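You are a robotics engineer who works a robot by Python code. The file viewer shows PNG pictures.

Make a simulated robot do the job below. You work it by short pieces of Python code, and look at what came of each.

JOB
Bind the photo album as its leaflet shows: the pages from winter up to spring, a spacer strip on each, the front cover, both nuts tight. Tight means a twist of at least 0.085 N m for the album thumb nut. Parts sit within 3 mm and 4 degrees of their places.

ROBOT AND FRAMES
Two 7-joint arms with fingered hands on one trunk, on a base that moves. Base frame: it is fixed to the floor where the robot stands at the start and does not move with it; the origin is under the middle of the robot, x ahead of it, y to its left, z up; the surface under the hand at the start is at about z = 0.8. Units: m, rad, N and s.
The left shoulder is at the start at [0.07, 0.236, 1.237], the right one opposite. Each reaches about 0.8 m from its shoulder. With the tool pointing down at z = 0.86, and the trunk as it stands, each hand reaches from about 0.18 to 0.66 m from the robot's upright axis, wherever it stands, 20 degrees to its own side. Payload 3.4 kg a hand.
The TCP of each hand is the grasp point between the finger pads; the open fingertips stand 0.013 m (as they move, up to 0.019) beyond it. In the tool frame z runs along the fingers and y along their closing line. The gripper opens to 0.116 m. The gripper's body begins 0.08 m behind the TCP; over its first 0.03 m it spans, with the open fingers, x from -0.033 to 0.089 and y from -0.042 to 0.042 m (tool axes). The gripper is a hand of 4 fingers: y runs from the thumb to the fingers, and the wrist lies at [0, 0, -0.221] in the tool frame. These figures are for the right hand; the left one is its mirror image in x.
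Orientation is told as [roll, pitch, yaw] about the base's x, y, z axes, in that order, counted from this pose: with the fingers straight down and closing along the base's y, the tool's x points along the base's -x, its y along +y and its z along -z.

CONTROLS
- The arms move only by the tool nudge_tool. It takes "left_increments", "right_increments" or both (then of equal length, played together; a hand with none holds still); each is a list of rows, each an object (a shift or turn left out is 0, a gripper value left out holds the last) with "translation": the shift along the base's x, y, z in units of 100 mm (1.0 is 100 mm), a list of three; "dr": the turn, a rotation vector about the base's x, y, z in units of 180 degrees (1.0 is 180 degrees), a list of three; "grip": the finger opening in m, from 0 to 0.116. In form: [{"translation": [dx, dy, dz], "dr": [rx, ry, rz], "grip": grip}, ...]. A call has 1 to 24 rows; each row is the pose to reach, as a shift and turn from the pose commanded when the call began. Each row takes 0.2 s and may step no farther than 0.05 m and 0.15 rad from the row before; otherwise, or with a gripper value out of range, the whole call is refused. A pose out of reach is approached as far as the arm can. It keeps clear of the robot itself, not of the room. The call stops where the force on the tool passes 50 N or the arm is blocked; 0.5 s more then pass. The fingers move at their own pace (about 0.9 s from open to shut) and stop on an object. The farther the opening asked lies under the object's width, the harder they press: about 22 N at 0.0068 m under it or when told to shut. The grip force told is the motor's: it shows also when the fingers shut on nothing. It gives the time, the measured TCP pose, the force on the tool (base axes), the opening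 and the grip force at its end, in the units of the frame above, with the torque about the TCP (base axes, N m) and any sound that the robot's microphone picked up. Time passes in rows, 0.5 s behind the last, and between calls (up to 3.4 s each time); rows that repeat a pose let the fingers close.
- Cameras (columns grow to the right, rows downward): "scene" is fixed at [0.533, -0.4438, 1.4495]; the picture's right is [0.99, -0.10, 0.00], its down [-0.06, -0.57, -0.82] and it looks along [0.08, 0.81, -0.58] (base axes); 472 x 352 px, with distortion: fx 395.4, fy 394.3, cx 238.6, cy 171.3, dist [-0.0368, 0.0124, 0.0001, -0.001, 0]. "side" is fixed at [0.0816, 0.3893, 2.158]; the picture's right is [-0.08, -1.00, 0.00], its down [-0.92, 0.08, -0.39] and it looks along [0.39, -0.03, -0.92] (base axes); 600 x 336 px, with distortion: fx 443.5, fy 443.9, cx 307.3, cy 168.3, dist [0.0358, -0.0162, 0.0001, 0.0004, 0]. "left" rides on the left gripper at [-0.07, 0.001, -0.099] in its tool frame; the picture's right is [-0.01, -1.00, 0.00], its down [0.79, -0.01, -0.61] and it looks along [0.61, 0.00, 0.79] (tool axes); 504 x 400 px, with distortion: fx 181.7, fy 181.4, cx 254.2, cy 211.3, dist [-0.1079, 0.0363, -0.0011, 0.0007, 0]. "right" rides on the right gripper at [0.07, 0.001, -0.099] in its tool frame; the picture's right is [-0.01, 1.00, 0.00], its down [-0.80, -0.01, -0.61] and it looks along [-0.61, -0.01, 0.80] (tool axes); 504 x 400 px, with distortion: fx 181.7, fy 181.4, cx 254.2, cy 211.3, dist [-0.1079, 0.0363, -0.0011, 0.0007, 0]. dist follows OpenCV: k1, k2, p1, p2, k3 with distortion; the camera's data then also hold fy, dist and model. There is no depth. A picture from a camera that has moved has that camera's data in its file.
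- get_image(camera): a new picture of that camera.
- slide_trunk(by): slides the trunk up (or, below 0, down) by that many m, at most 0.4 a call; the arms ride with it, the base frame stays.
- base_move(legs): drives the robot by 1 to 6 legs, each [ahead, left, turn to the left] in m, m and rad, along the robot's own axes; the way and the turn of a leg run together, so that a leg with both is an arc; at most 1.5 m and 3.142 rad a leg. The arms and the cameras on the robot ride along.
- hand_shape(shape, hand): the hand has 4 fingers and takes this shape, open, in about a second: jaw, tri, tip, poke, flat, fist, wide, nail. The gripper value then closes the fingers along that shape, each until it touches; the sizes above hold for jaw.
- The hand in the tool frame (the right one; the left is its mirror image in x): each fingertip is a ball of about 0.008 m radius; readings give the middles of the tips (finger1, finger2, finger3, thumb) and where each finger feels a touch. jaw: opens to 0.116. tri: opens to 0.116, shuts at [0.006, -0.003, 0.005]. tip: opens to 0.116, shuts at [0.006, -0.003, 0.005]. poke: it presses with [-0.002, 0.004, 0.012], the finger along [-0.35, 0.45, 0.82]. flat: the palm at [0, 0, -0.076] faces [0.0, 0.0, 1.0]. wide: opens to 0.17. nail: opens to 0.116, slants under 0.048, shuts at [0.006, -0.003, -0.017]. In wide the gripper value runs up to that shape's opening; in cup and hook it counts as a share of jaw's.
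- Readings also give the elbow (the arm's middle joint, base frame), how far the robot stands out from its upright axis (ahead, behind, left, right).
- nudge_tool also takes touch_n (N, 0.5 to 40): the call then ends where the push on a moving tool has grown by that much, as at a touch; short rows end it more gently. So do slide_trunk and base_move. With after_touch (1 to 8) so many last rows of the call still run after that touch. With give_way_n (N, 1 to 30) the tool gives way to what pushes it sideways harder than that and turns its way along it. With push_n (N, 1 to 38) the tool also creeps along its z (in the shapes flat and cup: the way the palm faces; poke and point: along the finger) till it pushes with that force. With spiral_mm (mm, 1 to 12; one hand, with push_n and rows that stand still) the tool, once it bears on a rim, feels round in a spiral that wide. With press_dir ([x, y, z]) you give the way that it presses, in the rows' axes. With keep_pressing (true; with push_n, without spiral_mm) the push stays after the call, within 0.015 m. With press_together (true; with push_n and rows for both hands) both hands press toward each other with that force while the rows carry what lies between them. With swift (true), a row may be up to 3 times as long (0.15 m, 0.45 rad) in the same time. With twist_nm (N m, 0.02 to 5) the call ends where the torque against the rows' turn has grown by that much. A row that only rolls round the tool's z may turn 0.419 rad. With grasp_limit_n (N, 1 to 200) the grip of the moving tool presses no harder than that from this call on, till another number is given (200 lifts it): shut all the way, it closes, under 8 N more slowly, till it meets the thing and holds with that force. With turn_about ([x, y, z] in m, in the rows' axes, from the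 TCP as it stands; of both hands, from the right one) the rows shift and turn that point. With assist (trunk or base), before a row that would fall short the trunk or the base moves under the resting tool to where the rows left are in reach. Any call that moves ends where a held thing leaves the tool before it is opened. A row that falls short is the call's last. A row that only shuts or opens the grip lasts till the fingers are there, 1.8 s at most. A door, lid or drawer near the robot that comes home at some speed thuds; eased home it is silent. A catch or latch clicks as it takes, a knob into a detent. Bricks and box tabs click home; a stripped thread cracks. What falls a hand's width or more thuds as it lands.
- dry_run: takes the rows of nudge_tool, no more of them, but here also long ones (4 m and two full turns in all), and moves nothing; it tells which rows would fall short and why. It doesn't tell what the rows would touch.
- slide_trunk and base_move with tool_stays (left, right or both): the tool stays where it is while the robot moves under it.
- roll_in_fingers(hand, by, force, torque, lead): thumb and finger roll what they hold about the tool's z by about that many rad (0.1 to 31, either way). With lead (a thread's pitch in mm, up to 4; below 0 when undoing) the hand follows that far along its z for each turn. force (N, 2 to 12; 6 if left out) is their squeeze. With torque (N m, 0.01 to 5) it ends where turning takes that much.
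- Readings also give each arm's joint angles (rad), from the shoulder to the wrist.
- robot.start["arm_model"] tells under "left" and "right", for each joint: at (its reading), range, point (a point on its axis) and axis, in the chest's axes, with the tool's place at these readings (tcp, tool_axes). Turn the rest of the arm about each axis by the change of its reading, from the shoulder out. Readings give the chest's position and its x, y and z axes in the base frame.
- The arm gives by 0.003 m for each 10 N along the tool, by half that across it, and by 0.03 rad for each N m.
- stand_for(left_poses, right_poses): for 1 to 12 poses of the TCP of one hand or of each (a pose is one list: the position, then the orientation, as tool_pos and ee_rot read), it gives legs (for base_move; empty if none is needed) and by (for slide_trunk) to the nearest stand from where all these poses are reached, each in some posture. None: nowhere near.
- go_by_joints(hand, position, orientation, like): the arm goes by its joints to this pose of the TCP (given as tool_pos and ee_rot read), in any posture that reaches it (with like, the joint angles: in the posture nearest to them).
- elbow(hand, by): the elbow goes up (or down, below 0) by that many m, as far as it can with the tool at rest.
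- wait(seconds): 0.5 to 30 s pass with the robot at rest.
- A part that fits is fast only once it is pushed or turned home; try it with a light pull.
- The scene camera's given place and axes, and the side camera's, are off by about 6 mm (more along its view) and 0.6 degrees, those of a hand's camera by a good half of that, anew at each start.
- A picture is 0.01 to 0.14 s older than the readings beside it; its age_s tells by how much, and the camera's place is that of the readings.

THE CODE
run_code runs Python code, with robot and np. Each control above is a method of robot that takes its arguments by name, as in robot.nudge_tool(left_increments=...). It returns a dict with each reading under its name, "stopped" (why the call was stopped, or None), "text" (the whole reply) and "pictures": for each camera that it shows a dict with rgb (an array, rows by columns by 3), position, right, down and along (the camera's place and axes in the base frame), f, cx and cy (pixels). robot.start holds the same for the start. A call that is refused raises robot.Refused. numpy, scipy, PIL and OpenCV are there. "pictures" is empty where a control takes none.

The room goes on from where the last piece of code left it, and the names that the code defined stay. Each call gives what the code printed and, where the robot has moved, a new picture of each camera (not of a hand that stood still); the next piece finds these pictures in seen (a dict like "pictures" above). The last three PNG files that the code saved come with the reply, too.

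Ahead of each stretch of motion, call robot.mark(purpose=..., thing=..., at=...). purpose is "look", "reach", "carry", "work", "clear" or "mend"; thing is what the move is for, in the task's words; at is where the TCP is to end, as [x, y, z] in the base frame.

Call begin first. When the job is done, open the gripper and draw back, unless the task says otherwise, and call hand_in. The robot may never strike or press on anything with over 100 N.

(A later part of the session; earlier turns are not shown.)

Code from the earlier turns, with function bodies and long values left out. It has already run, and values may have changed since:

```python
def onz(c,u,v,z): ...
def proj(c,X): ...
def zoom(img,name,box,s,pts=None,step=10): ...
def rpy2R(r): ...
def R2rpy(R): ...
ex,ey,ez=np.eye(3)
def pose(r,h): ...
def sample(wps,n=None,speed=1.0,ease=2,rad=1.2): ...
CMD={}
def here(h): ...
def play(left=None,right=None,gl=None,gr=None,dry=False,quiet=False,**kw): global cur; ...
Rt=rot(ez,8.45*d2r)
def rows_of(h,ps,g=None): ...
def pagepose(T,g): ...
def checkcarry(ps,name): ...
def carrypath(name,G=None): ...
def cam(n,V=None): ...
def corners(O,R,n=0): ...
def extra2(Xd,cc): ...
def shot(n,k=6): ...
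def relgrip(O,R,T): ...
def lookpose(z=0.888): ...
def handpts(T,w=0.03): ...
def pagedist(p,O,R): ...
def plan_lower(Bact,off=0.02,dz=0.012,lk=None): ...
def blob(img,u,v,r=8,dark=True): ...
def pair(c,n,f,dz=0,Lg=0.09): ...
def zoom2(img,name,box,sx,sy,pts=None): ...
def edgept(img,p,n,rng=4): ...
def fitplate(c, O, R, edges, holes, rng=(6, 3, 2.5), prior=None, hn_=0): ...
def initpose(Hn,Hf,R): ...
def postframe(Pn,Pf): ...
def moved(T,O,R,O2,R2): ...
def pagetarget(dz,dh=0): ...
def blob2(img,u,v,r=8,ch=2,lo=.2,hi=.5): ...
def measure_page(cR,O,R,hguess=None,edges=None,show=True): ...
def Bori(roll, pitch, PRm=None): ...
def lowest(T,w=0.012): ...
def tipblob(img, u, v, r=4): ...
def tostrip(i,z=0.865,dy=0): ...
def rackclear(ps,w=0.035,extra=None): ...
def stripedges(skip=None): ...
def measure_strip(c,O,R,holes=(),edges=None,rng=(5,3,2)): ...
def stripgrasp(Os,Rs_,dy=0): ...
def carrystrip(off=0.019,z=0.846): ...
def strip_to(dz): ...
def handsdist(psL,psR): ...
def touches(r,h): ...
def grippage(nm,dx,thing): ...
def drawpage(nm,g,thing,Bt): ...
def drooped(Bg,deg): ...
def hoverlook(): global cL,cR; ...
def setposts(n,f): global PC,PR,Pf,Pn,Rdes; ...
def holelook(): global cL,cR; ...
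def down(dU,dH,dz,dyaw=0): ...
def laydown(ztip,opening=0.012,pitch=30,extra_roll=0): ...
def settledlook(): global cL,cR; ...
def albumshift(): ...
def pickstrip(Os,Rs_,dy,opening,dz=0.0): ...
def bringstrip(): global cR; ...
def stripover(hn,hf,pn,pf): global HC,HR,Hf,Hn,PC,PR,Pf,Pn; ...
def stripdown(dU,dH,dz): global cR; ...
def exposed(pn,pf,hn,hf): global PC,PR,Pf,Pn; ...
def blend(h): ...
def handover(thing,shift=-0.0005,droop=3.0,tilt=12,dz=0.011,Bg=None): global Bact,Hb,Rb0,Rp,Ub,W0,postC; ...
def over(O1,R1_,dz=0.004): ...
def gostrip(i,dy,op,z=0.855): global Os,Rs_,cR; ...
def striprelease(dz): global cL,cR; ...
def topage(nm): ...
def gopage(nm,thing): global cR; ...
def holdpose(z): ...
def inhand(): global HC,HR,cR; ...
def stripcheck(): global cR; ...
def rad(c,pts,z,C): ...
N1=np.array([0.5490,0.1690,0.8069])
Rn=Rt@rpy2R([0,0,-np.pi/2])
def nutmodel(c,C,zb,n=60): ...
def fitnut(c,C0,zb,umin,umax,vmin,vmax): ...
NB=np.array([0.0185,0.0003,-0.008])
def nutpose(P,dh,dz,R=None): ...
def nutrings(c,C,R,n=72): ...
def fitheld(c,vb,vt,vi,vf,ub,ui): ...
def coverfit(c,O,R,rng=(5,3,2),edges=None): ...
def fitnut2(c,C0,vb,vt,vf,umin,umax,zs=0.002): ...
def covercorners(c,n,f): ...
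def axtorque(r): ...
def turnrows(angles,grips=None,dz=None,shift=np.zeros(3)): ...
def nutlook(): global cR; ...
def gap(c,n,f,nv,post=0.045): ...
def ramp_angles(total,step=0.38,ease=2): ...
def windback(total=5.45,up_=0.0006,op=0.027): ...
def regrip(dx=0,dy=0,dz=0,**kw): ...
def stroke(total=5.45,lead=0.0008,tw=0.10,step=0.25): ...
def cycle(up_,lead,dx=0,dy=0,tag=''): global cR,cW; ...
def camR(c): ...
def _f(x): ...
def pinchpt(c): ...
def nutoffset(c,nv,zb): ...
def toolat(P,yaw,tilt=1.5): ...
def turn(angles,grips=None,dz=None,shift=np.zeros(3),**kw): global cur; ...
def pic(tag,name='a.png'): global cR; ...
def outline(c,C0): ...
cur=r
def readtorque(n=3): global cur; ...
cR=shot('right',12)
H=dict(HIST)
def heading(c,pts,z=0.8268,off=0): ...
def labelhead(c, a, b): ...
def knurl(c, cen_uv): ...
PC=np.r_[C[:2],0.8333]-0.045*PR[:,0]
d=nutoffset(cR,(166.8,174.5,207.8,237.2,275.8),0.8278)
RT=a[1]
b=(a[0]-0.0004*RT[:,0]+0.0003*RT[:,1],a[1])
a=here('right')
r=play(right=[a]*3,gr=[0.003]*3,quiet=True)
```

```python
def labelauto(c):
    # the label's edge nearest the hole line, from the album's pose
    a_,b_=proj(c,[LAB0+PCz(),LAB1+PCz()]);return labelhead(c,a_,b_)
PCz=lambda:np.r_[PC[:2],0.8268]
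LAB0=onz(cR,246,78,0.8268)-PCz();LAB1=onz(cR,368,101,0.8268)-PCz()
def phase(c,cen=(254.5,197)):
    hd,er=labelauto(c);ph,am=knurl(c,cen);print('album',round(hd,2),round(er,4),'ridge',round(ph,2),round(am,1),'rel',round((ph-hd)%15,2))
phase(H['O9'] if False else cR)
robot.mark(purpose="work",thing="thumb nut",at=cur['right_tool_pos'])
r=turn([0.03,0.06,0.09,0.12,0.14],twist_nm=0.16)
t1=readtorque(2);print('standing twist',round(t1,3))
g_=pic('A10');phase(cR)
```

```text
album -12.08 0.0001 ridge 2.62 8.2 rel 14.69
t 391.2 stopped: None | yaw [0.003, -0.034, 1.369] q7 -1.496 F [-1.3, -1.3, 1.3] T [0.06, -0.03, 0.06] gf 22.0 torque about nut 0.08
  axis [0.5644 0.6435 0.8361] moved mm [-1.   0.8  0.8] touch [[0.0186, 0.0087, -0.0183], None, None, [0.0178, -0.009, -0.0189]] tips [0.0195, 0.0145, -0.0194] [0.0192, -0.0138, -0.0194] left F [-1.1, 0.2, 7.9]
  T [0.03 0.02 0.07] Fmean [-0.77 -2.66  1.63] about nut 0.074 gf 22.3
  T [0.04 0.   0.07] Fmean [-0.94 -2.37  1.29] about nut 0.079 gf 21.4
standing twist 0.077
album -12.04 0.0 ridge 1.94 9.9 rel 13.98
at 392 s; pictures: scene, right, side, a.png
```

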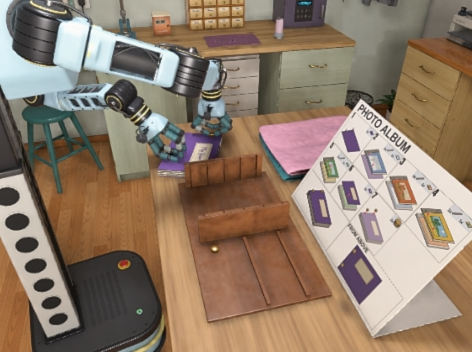

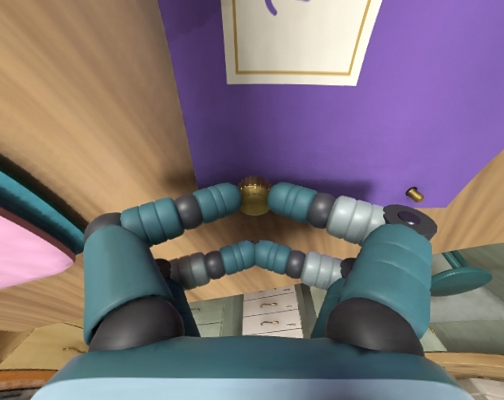

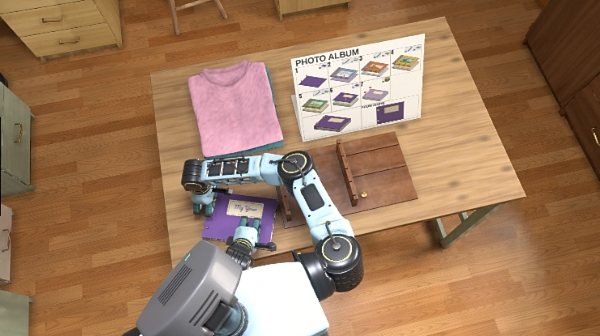

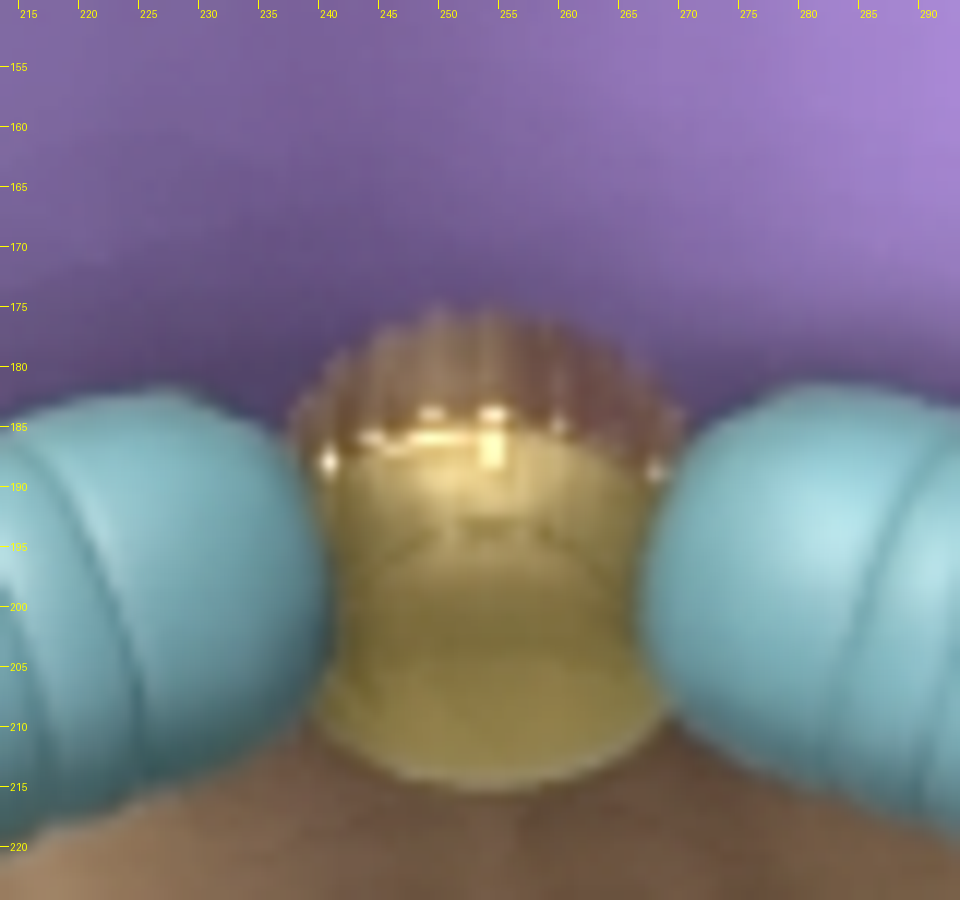

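```python
RT=pose(cur,'right')[1]
r=turn([0.025,0.05,0.075,0.10],shift=-0.0006*RT[:,0],twist_nm=0.09)
t1=readtorque(2);print('standing twist',round(t1,3))
g_=pic('A11');phase(cR)
```

```text
t 393.7 stopped: None | yaw [-0.002, -0.033, 1.267] q7 -1.398 F [0.0, -1.6, 2.3] T [-0.01, -0.04, 0.11] gf 21.9 torque about nut 0.101
  axis [0.5643 0.6447 0.8346] moved mm [-0.1  1.1 -1.6] touch [[0.0193, 0.0093, -0.0194], None, None, [0.0182, -0.0095, -0.0194]] tips [0.0195, 0.0145, -0.0194] [0.0182, -0.0139, -0.019] left F [-1.0, 0.2, 8.0]
  T [ 0.03 -0.01  0.04] Fmean [-1.02 -1.94  1.6 ] about nut 0.048 gf 21.9
  T [ 0.02 -0.04  0.1 ] Fmean [-1.17 -1.    1.3 ] about nut 0.116 gf 21.9
standing twist 0.082
album -12.18 0.0001 ridge 2.21 13.3 rel 14.39
at 395 s; pictures: scene, right, side, a.png
```

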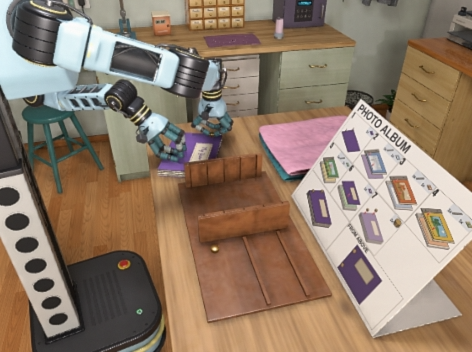

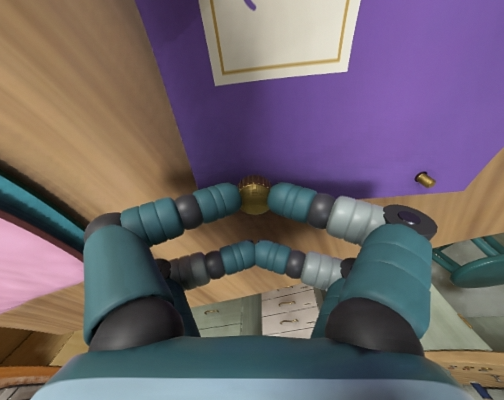

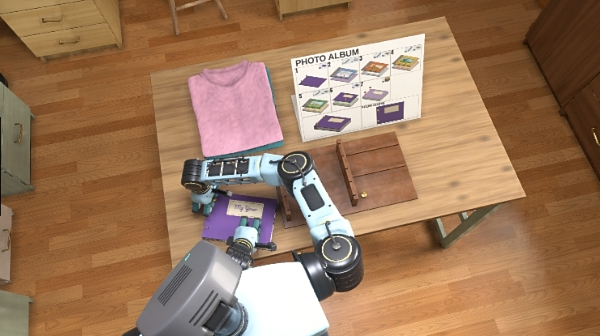

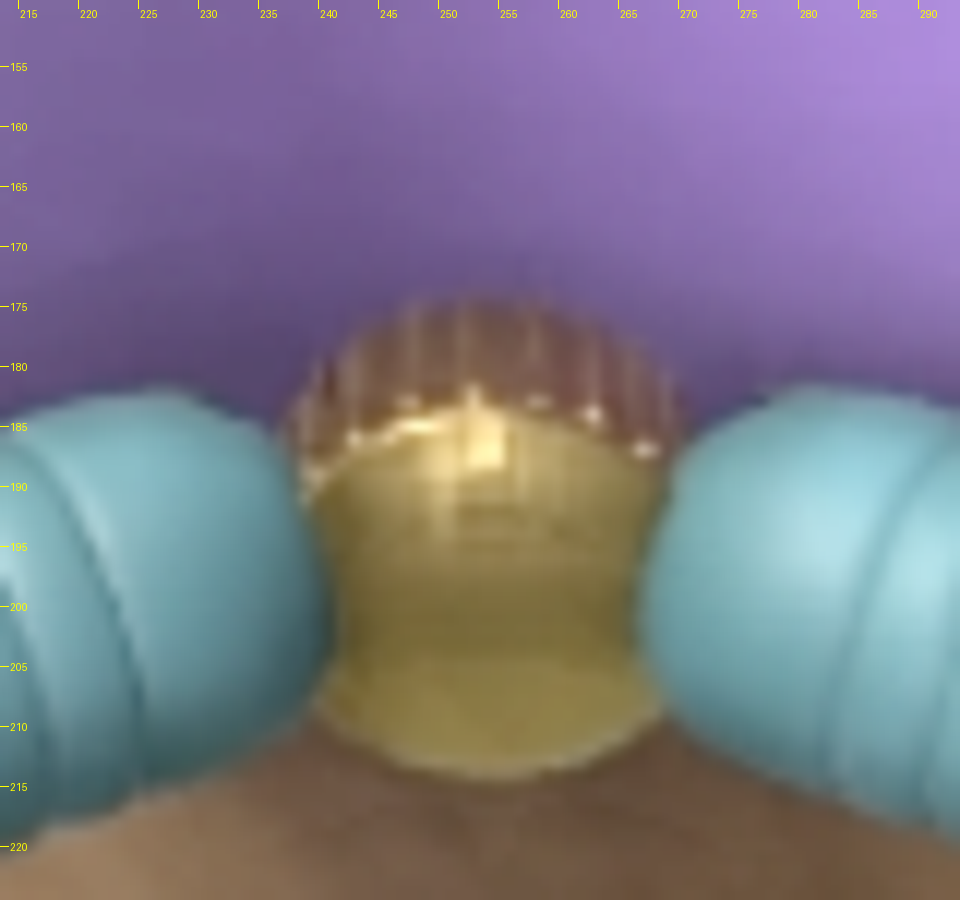

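```python
CMD.pop('right',None);a=here('right');RT=a[1];b=(a[0]+0.0042*ez-0.0003*RT[:,0],a[1])
r=play(right=[a,b,b],gr=[0.024]*3,quiet=True)
r=play(right=[b]*3,gr=[0.009]*3,quiet=True)
def rep(r): print('t',r['time'],r['stopped'],'pos',r['right_tool_pos'],r['right_ee_rot'],'gf',r['right_gripper_force'],r['right_width'],'F',r['right_ft_force'],r.get('right_mean force'),'T',r['right_wrist_torque'],'\n  touch',r.get('right_touch'),'tips',r['right_fingertips'])
rep(r);g_=pic('R12','b.png')
r=play(right=[b]*8,push_n=15,press_dir=[0,0,-1],quiet=True);rep(r)
g_=pic('P12')
```

```text
t 398.1 None pos [0.5695, 0.6645, 0.8241] [-0.003, -0.031, 1.265] gf 5.1 0.0112 F [0.1, 0.0, 5.7] [-0.02, 0.14, 2.81] T [-0.15, 0.05, 0.03] 
  touch [[0.0182, 0.008, -0.0133], None, None, [0.0193, -0.0094, -0.0135]] tips [[0.0192, 0.0115, -0.0187], [-0.0193, 0.0089, -0.0196], [-0.0183, -0.0093, -0.0191], [0.0189, -0.0119, -0.0195]]
t 399.9 None pos [0.5704, 0.6633, 0.8234] [-0.003, -0.027, 1.266] gf 4.9 0.0116 F [1.2, -0.9, 14.2] [0.43, -1.64, 12.62] T [-0.26, 0.07, 0.05] 
  touch [[0.0177, 0.0092, -0.0139], None, None, [0.0192, -0.01, -0.0141]] tips [[0.0191, 0.0116, -0.0203], [-0.0188, 0.0096, -0.0206], [-0.0191, -0.01, -0.0203], [0.0185, -0.0122, -0.0195]]
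at 400 s; pictures: scene, right, side, b.png, a.png
```

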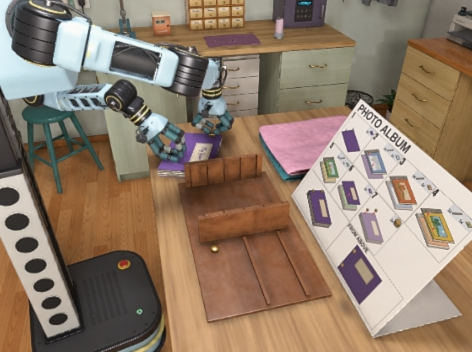

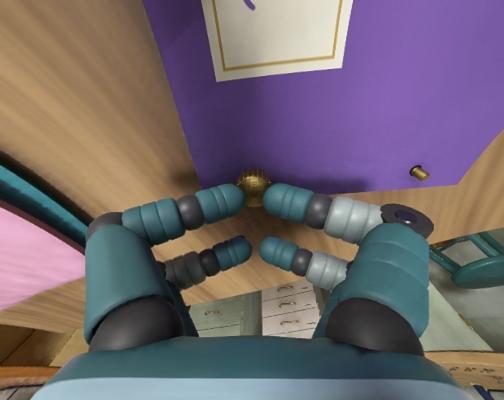

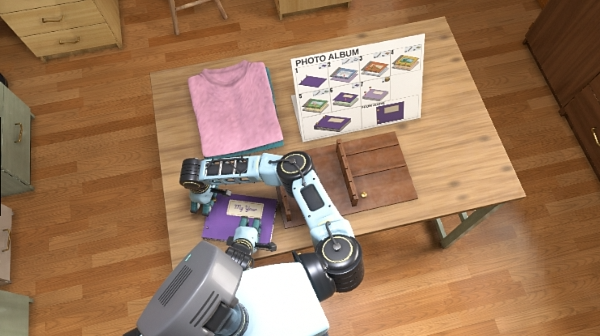

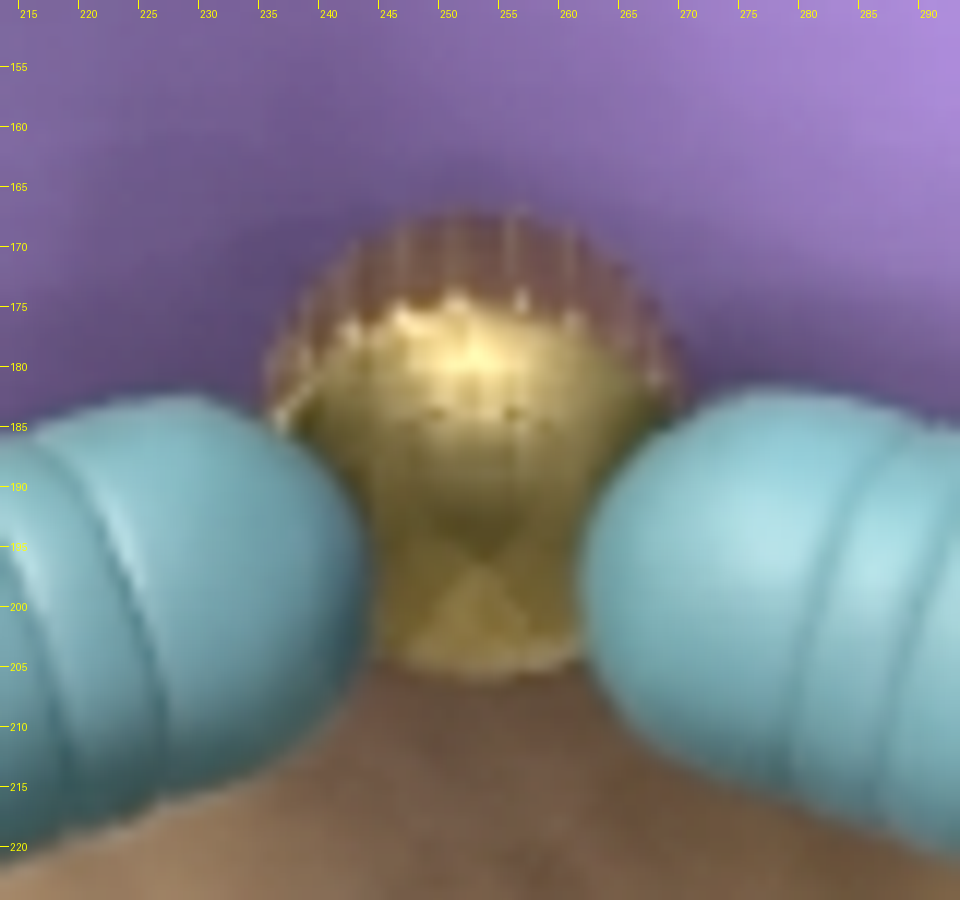

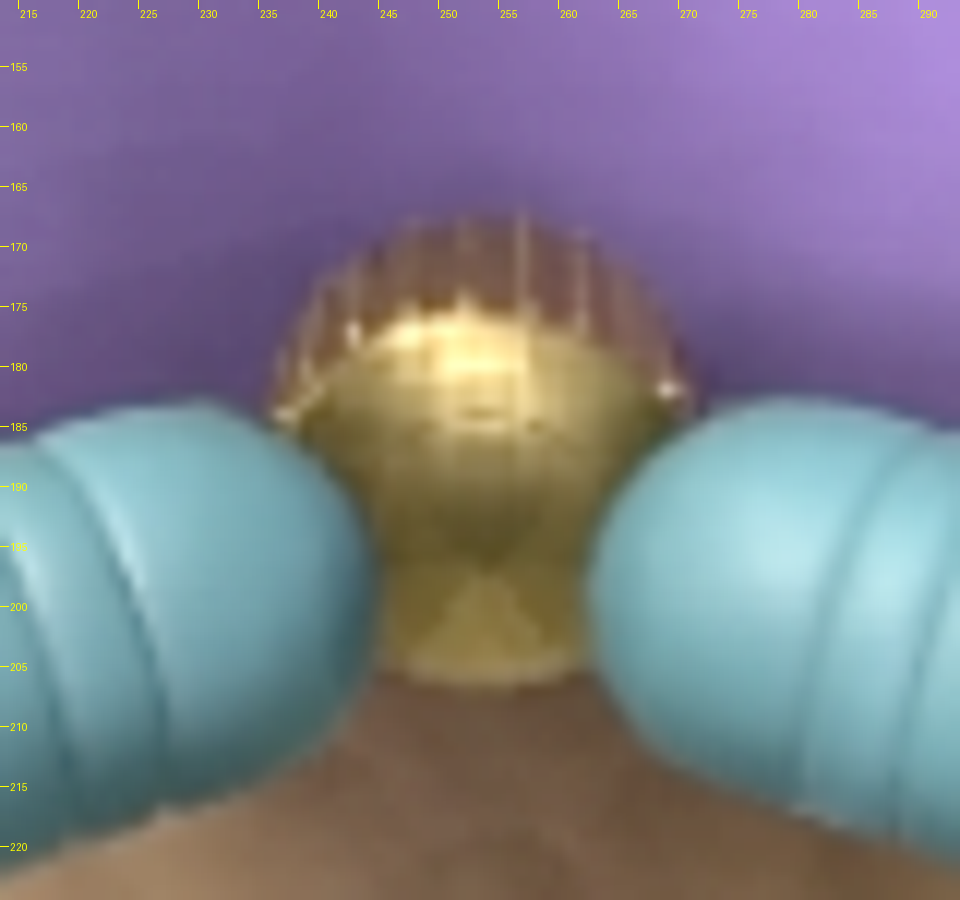

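```python
pic('w0'); print(phase(cR,(253.5,190)))
```

```text
album -12.03 0.0001 ridge 2.32 12.9 rel 14.34
None
at 400 s; pictures: a.png
```

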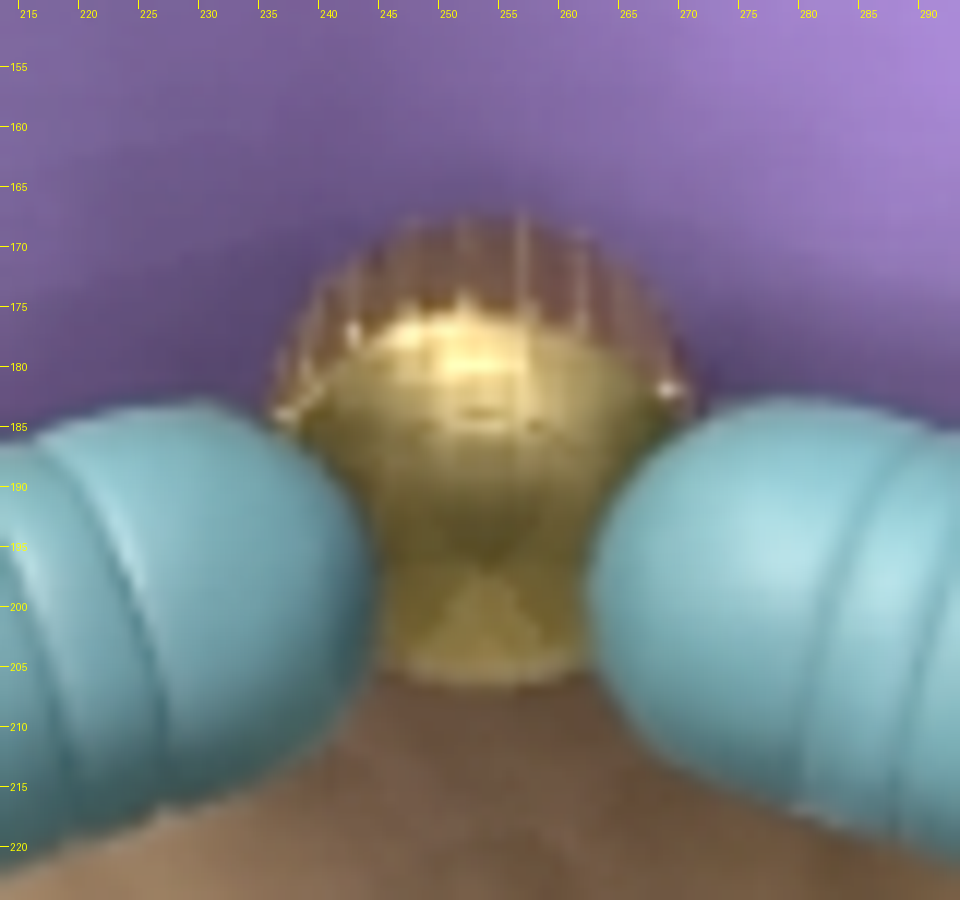

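```python
pT,RT=pose(cur,'right')
robot.mark(purpose='work',thing='far thumb nut',at=pT.tolist())
r=turn([0,0,0,0],push_n=30,press_dir=[0,0,-1]);rep(r)
pic('w1'); phase(cR,(253.5,190))
```

```text
t 400.9 stopped: None | yaw [-0.006, -0.022, 1.263] q7 -1.407 F [0.1, -2.0, 29.4] T [-0.53, 0.13, 0.05] gf 5.3 torque about nut 0.036
  axis [0.5655 0.6446 0.8389] moved mm [ 1.  -0.2 -1.5] touch [[0.018, 0.0091, -0.0143], None, None, [0.0194, -0.0096, -0.0148]] tips [0.0194, 0.0118, -0.0204] [0.0189, -0.0112, -0.0207] left F [2.2, -0.2, 6.9]
t 400.9 None pos [0.5715, 0.663, 0.8218] [-0.006, -0.022, 1.263] gf 5.3 0.0126 F [0.1, -2.0, 29.4] [0.05, -2.51, 22.82] T [-0.53, 0.13, 0.05] 
  touch [[0.018, 0.0091, -0.0143], None, None, [0.0194, -0.0096, -0.0148]] tips [[0.0194, 0.0118, -0.0204], [-0.0188, 0.0096, -0.0206], [-0.0191, -0.01, -0.0203], [0.0189, -0.0112, -0.0207]]
album -12.29 0.0 ridge -0.79 11.0 rel 11.5
at 401 s; pictures: scene, side, a.png
```

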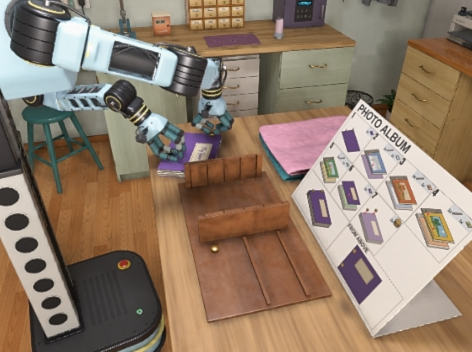

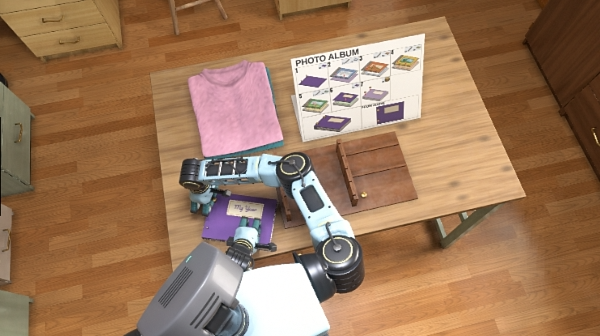

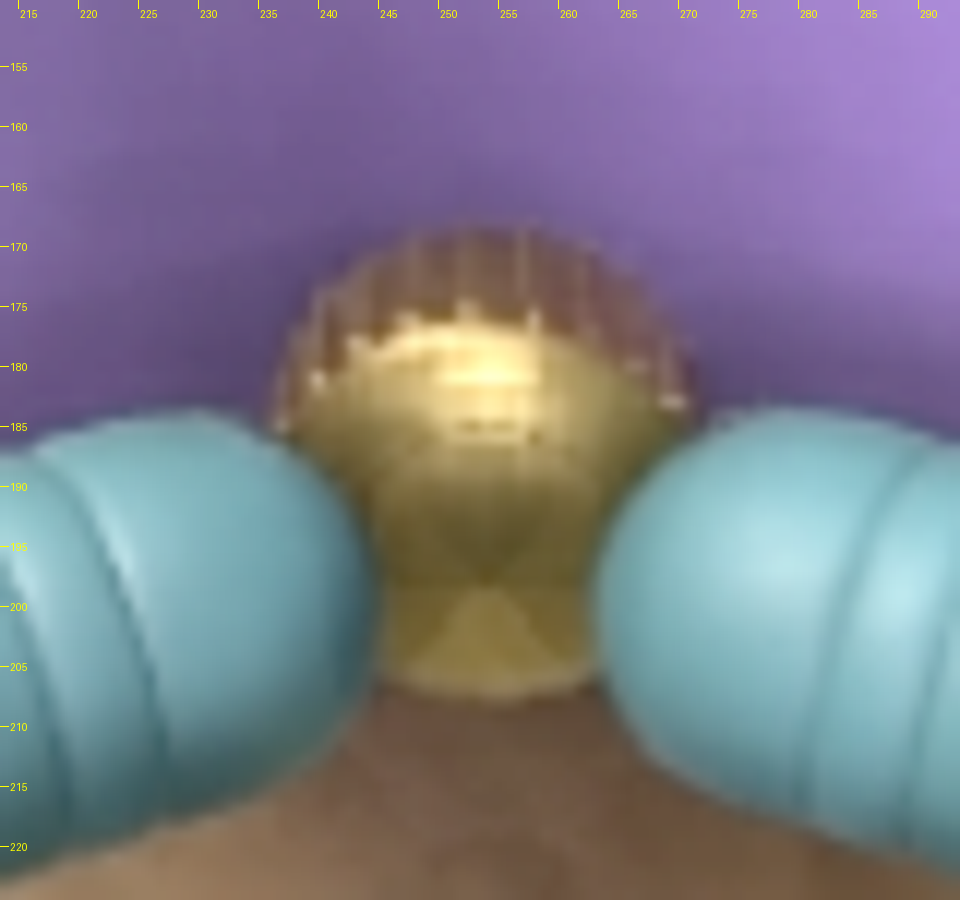

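```python
r=turn([0,0.04,0.08,0.12,0.16,0.20,0.24,0.24,0.24],push_n=35,press_dir=[0,0,-1],twist_nm=0.16);rep(r)
pic('w2'); phase(cR,(253.5,190))
```

```text
t 402.9 stopped: stopped in row 6 (right hand): the torque grew by the amount asked; the commanded pose is now the measured one | yaw [-0.012, -0.009, 1.132] q7 -1.279 F [-3.6, -2.9, 7.7] T [-0.15, 0.05, -0.01] gf 5.0 torque about nut 0.028
  axis [0.5653 0.6462 0.8403] moved mm [-0.3  1.7  1.4] touch [[0.0186, 0.0094, -0.0133], None, None, [0.0193, -0.0093, -0.0136]] tips [0.0194, 0.0121, -0.0205] [0.0188, -0.0119, -0.0195] left F [-0.6, 0.0, 8.6]
t 402.9 stopped in row 6 (right hand): the torque grew by the amount asked; the commanded pose is now the measured one pos [0.5736, 0.6635, 0.823] [-0.012, -0.009, 1.132] gf 5.0 0.0113 F [-3.6, -2.9, 7.7] None T [-0.15, 0.05, -0.01] 
  touch [[0.0186, 0.0094, -0.0133], None, None, [0.0193, -0.0093, -0.0136]] tips [[0.0194, 0.0121, -0.0205], [-0.0188, 0.0096, -0.0206], [-0.0191, -0.01, -0.0203], [0.0188, -0.0119, -0.0195]]
album -12.16 0.0 ridge -4.55 13.9 rel 7.61
at 403 s; pictures: scene, right, side, a.png
```

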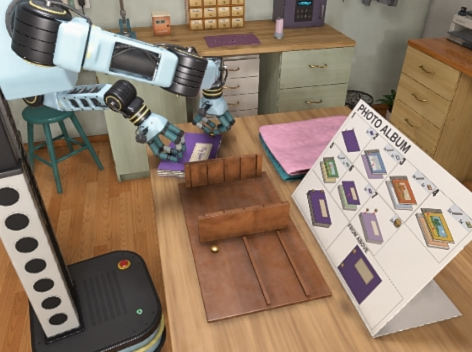

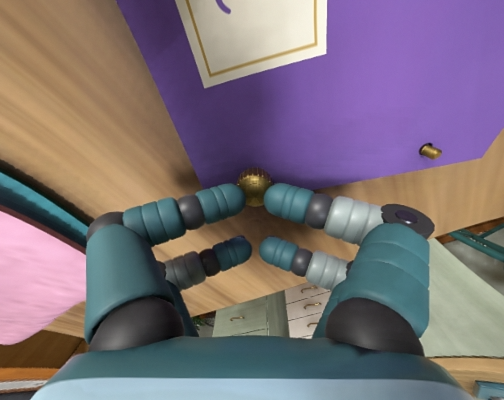

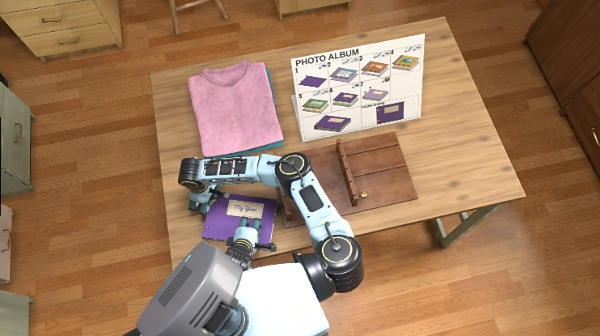

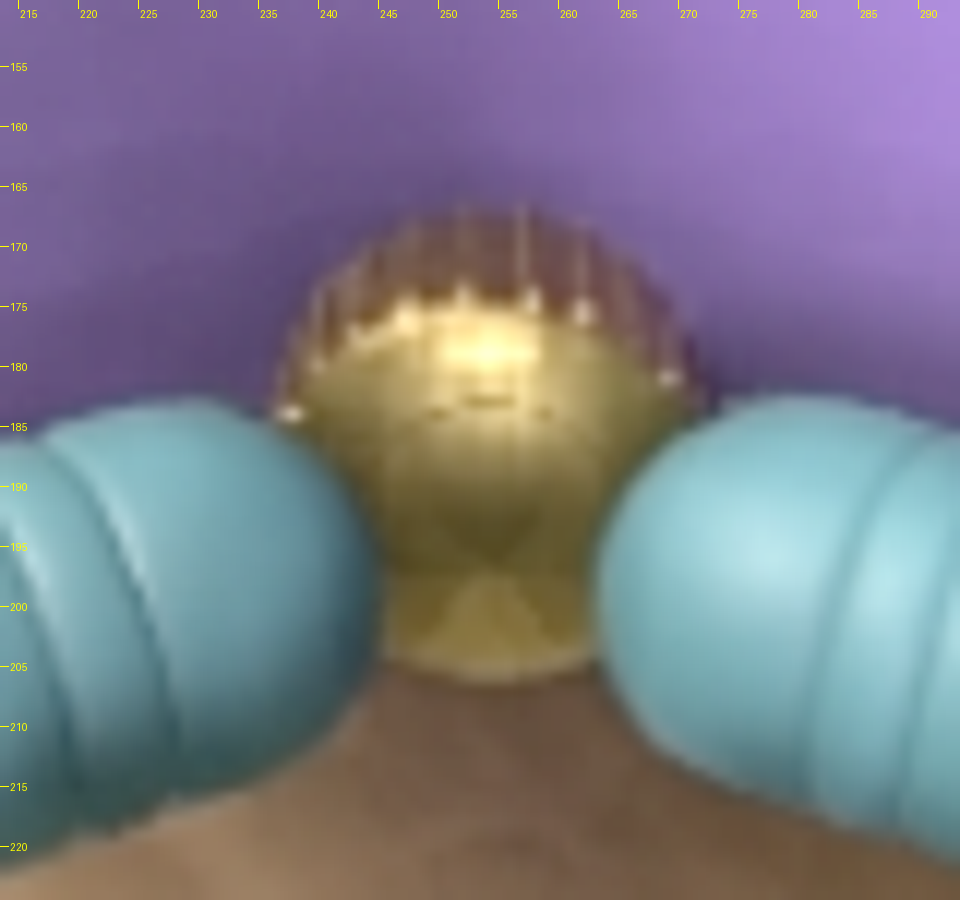

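```python
r=turn([0,0,0,0,0.02,0.04,0.06,0.06,0.06],push_n=35,press_dir=[0,0,-1],keep_pressing=True);rep(r)
print(readtorque(4))
pic('w3'); phase(cR,(253.5,190))
```

```text
t 405.1 stopped: None | yaw [-0.02, -0.002, 1.08] q7 -1.246 F [-0.2, -3.5, 34.5] T [-0.56, 0.2, 0.16] gf 5.2 torque about nut 0.131
  axis [0.5655 0.6462 0.8384] moved mm [ 0.2 -0.1 -2. ] touch [[0.0195, 0.0095, -0.015], None, None, [0.0186, -0.0091, -0.0138]] tips [0.0184, 0.0115, -0.0209] [0.0197, -0.0119, -0.0215] left F [1.8, 1.1, 6.4]
t 405.1 None pos [0.5748, 0.6628, 0.8209] [-0.02, -0.002, 1.08] gf 5.2 0.0129 F [-0.2, -3.5, 34.5] [-1.81, -3.65, 34.23] T [-0.56, 0.2, 0.16] 
  touch [[0.0195, 0.0095, -0.015], None, None, [0.0186, -0.0091, -0.0138]] tips [[0.0184, 0.0115, -0.0209], [-0.0188, 0.0096, -0.0206], [-0.0191, -0.01, -0.0203], [0.0197, -0.0119, -0.0215]]
  T [-0.6   0.2   0.15] Fmean [-0.59 -3.52 35.56] about nut 0.127 gf 5.3
  T [-0.6   0.23  0.14] Fmean [-0.37 -3.84 35.11] about nut 0.111 gf 4.6
  T [-0.61  0.21  0.13] Fmean [-0.22 -3.18 35.66] about nut 0.104 gf 5.0
  T [-0.55  0.22  0.11] Fmean [-0.13 -3.05 34.78] about nut 0.084 gf 5.5
0.10643688493664274
album -12.4 0.0 ridge -4.54 12.2 rel 7.86
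at 407 s; pictures: scene, side, a.png
```

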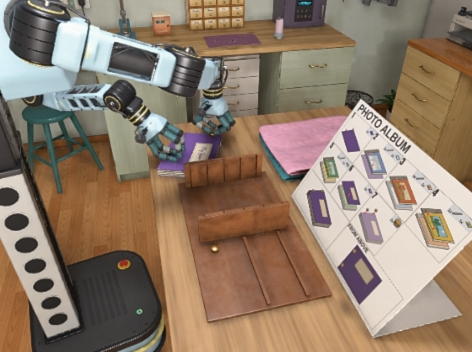

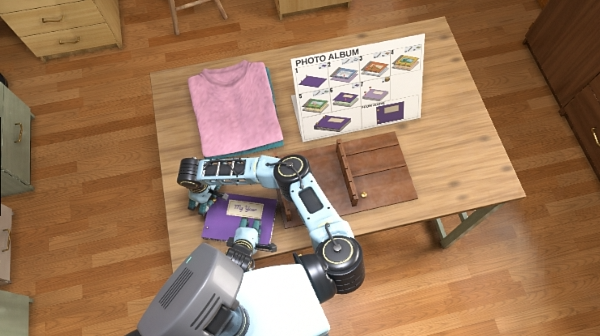

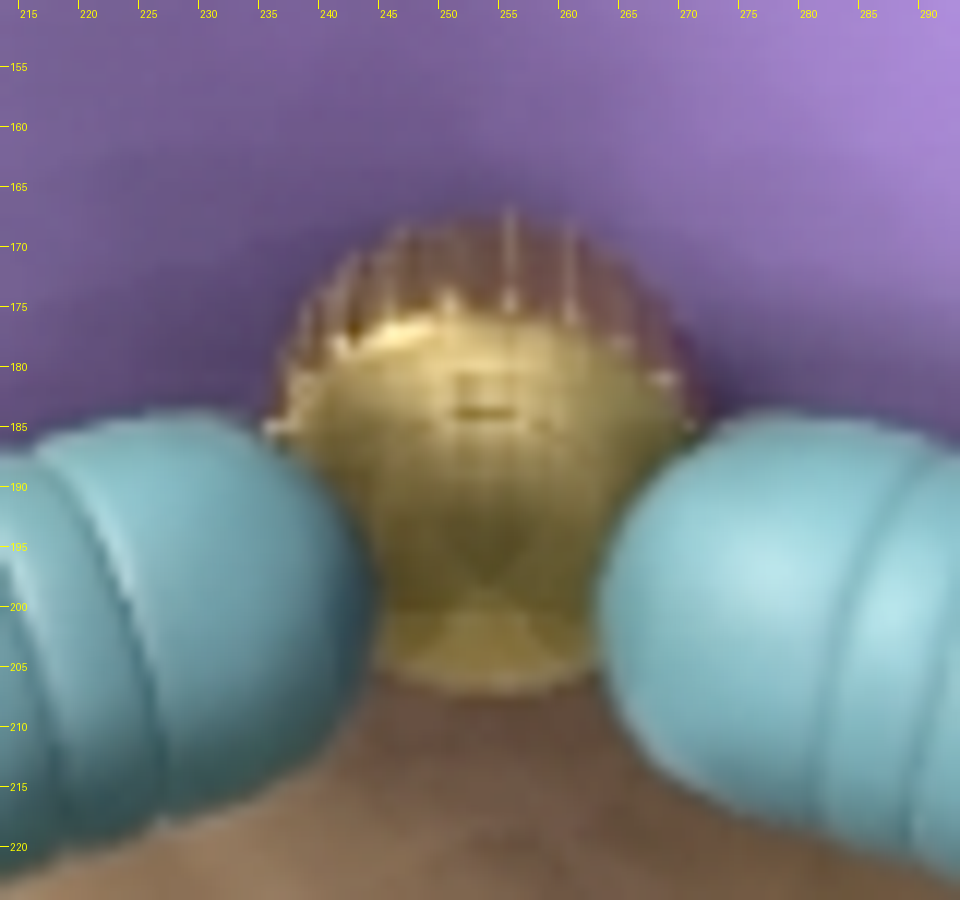

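```python
r=turn([0.02,0.04,0.05,0.05,0.05],push_n=35,press_dir=[0,0,-1],keep_pressing=True);rep(r)
print(readtorque(2))
pic('w4'); phase(cR,(253.5,190))
```

```text
t 408.4 stopped: None | yaw [-0.019, -0.001, 1.029] q7 -1.199 F [0.2, -1.1, 35.1] T [-0.6, 0.26, 0.12] gf 4.9 torque about nut 0.106
  axis [0.5649 0.646  0.8393] moved mm [-0.7 -0.4  1. ] touch [[0.0199, 0.009, -0.0149], None, None, [0.0185, -0.0085, -0.014]] tips [0.0184, 0.0115, -0.0209] [0.0197, -0.0119, -0.0215] left F [-0.4, 1.8, 7.9]
t 408.4 None pos [0.575, 0.6621, 0.8218] [-0.019, -0.001, 1.029] gf 4.9 0.013 F [0.2, -1.1, 35.1] [0.51, -1.38, 34.29] T [-0.6, 0.26, 0.12] 
  touch [[0.0199, 0.009, -0.0149], None, None, [0.0185, -0.0085, -0.014]] tips [[0.0184, 0.0115, -0.0209], [-0.0188, 0.0096, -0.0206], [-0.0191, -0.01, -0.0203], [0.0197, -0.0119, -0.0215]]
  T [-0.6   0.26  0.15] Fmean [ 0.19 -1.63 35.15] about nut 0.13 gf 4.8
  T [-0.57  0.26  0.12] Fmean [ 0.74 -1.63 35.17] about nut 0.092 gf 5.2
0.11098875637943867
album -12.39 0.0001 ridge -4.51 10.1 rel 7.88
at 409 s; pictures: scene, right, side, a.png
```

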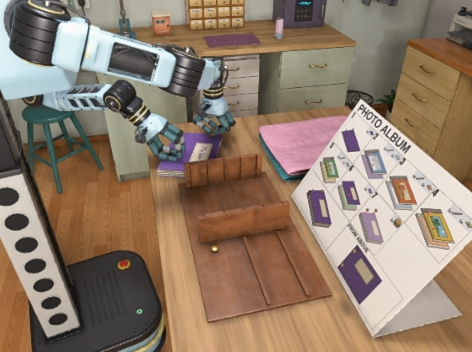

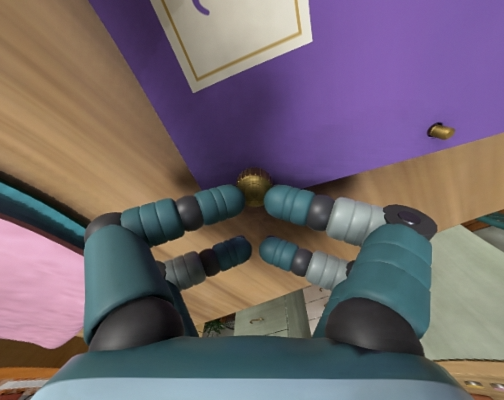

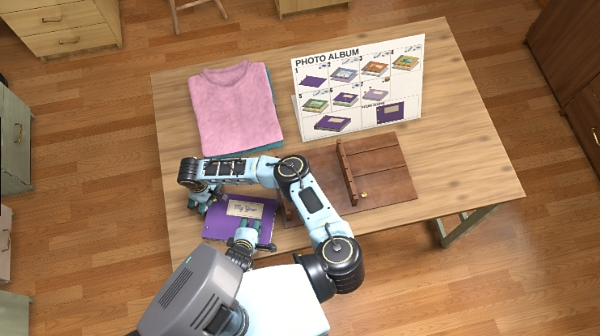

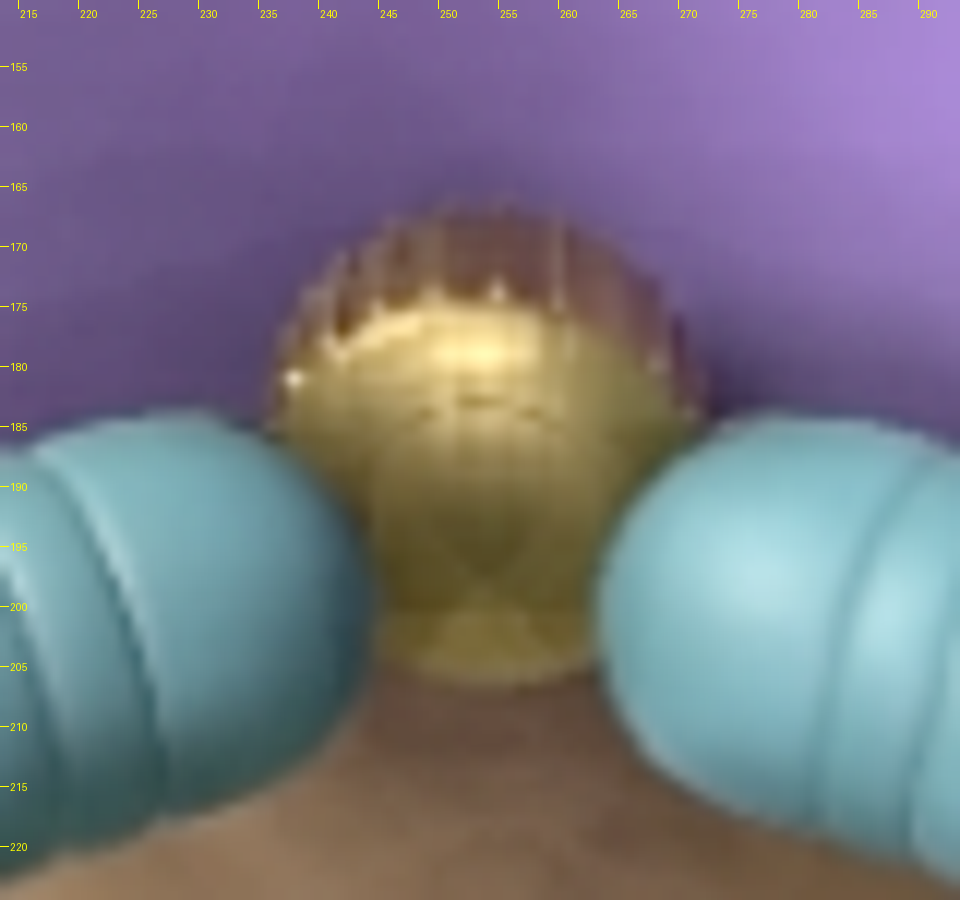

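```python
print(N1,NB,Rn.round(3),R2rpy(Rn))
cS=shot('scene',8);cD=shot('side',8)
zoom(cS['rgb'],'a.png',(170,140,310,270),7)
zoom(cD['rgb'],'b.png',(210,120,400,270),5)
```

```text
[0.549  0.169  0.8069] [ 0.0185  0.0003 -0.008 ] [[-0.147  0.989  0.   ]
 [ 0.989  0.147  0.   ]
 [ 0.     0.    -1.   ]] [ 0.          0.         -1.42331601]
at 409 s; pictures: a.png, b.png
```

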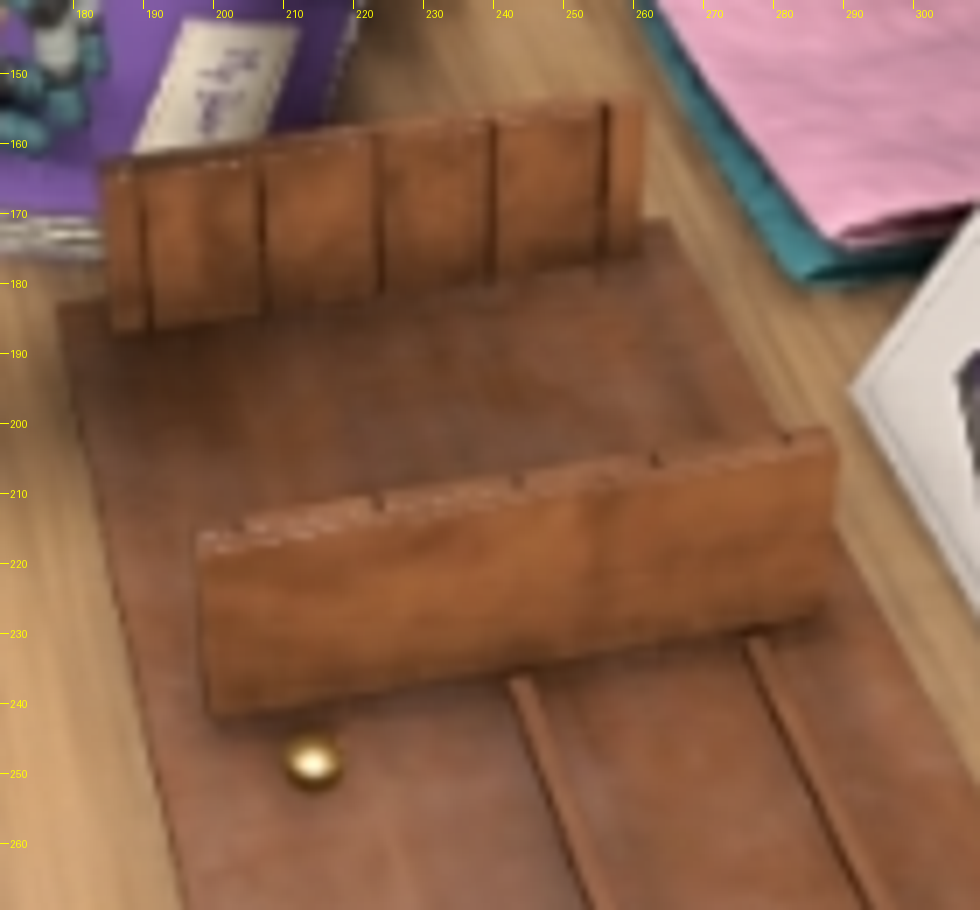

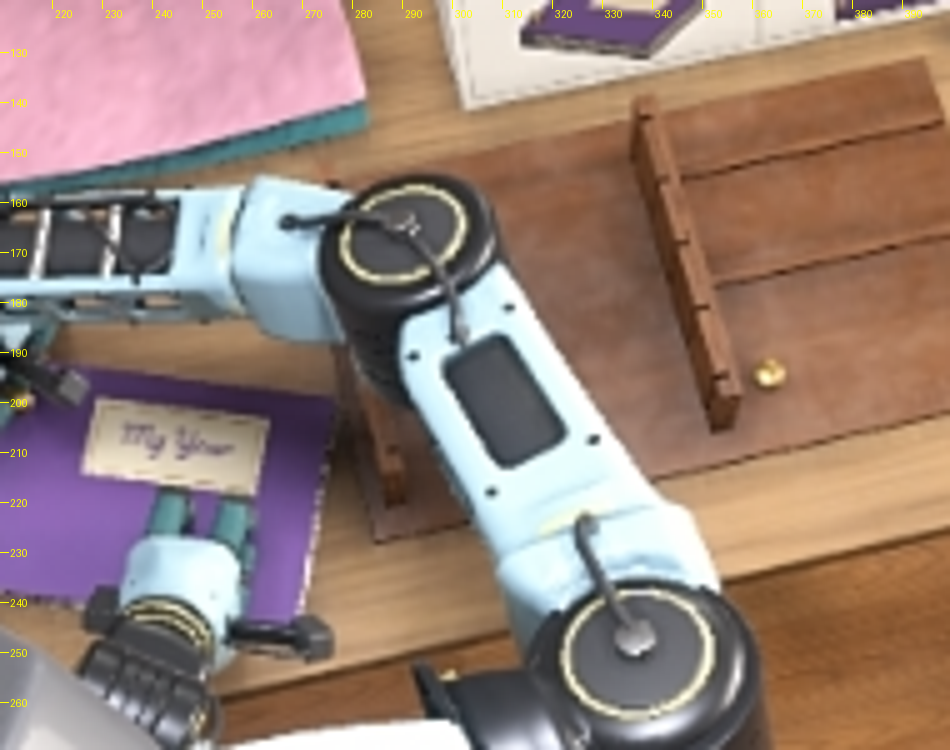

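```python
Bt=onz(cS,199.8,242,0.8069);print('bottom corner',Bt.round(4),(Bt@Rt).round(4))
for z in (0.86,0.865,0.87,0.875,0.88,0.885):
    print(z,proj(cS,np.array([[Bt[0],Bt[1],z]])).round(1),proj(cD,np.array([[Bt[0],Bt[1],z]])).round(1))
print('nut',onz(cS,214.2,248.5,0.812).round(4),onz(cD,363.3,194.3,0.814).round(4))
a=pose(cur,'right');CMD.pop('right',None)
Rl=rpy2R([0,0,1.03])
up0=(a[0]+0.006*ez,a[1]);up1=(a[0]+np.array([0.002,-0.002,0.045]),Rl,0.5)
lk=(N1-Rn@NB,Rn);lk=(np.r_[lk[0][:2],0.845],Rn)
wps=[up0,up1,(np.array([0.60,0.56,0.925]),rpy2R([0,0,0.55])),(np.array([0.59,0.38,0.93]),rpy2R([0,0,-0.35])),(np.r_[lk[0][:2]+[0,0.0],0.935],Rn,1.0),lk]
psR=[(a[0]+0.003*ez,a[1]),up0]+sample(wps,ease=2)
print(len(psR),lk[0],'hands',handsdist([pose(cur,'left')],psR))
for p_ in psR: print(p_[0].round(3),round(R2rpy(p_[1])[2],2),(p_[0]@Rt).round(3))
```

```text
bottom corner [0.517  0.1992 0.8069] [0.5407 0.1211 0.8069]
0.86 [[198.6 224.6]] [[356.5 200.2]]
0.865 [[198.5 222.9]] [[356.6 199.6]]
0.87 [[198.4 221.2]] [[356.8 199.1]]
0.875 [[198.3 219.4]] [[357.  198.6]]
0.88 [[198.2 217.7]] [[357.1 198. ]]
0.885 [[198.  215.9]] [[357.3 197.5]]
nut [0.5482 0.1712 0.812 ] [0.5502 0.1682 0.814 ]
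24 [0.55142176 0.15065674 0.845     ] hands 0.08925560126222337
[0.575 0.662 0.825] 1.03 [0.666 0.57  0.825]
[0.575 0.662 0.828] 1.03 [0.666 0.57  0.828]
[0.576 0.661 0.843] 1.03 [0.667 0.57  0.843]
[0.579 0.652 0.871] 0.99 [0.668 0.559 0.871]
[0.586 0.623 0.888] 0.85 [0.671 0.53  0.888]
[0.592 0.594 0.905] 0.71 [0.673 0.501 0.905]
[0.597 0.566 0.918] 0.58 [0.674 0.472 0.918]
[0.598 0.538 0.925] 0.44 [0.671 0.444 0.925]
[0.597 0.51  0.926] 0.3 [0.666 0.417 0.926]
[0.596 0.482 0.927] 0.16 [0.66  0.39  0.927]
[0.594 0.455 0.928] 0.02 [0.655 0.363 0.928]
[0.593 0.427 0.929] -0.11 [0.649 0.336 0.929]
[0.591 0.4   0.929] -0.25 [0.643 0.308 0.929]
[0.588 0.371 0.93 ] -0.39 [0.636 0.281 0.93 ]
[0.584 0.342 0.931] -0.53 [0.628 0.253 0.931]
[0.579 0.313 0.931] -0.67 [0.618 0.224 0.931]
[0.574 0.283 0.932] -0.8 [0.609 0.196 0.932]
[0.569 0.254 0.933] -0.94 [0.6   0.167 0.933]
[0.564 0.224 0.933] -1.08 [0.591 0.139 0.933]
[0.559 0.195 0.934] -1.22 [0.581 0.111 0.934]
[0.554 0.165 0.93 ] -1.35 [0.572 0.082 0.93 ]
[0.551 0.151 0.891] -1.42 [0.568 0.068 0.891]
[0.551 0.151 0.86 ] -1.42 [0.568 0.068 0.86 ]
[0.551 0.151 0.845] -1.42 [0.568 0.068 0.845]
at 409 s; pictures: none, as the robot has not moved
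```

```python
gr=[None,None,0.03]
ok=play(right=psR,gr=gr,dry=True)
if ok:
    robot.mark(purpose='reach',thing='second thumb nut',at=lk[0].tolist())
    r=play(right=psR,gr=gr);print(r['right_joint angles'],r['right_wrist_torque'],r['left_ft_force'],r.get('left_still pressing with'))
    cR=shot('right',12);zoom(cR['rgb'],'a.png',(214,130,294,225),10,step=5)
```

```text
24 rows: every row is in reach
  err right [  1.3   0.9 -18.7] [-0.0128 -0.009  -0.0006]
t 415.7 stopped: None
  left [0.4637, 0.5252, 0.8441] [0.701, 0.0, -1.778] F [-1.2, -0.1, 8.8] T [-0.02, 0.04, -0.02] w 0.0056 gf 0.1 q [-0.23, -0.023, -0.922, 1.915, 2.723, 1.117, -2.808]
  right [0.5527, 0.1516, 0.8263] [0.007, -0.014, -1.424] F [-1.0, -0.3, 0.3] T [0.0, 0.0, 0.0] w 0.0294 gf 0.0 q [0.951, 1.7, -1.665, 1.897, 1.368, -0.876, 0.476]
  | left_still pressing with: 8
  | left_touch: [-, -, [0.0191, -0.0164, 0.011], [-0.0185, -0.0144, 0.0122]]
  | right joints allow a turn about the tool's z of: [2.443, -3.491]
[0.951, 1.7, -1.665, 1.897, 1.368, -0.876, 0.476] [0.0, 0.0, 0.0] [-1.2, -0.1, 8.8] 8
at 416 s; pictures: scene, right, side, a.png
```

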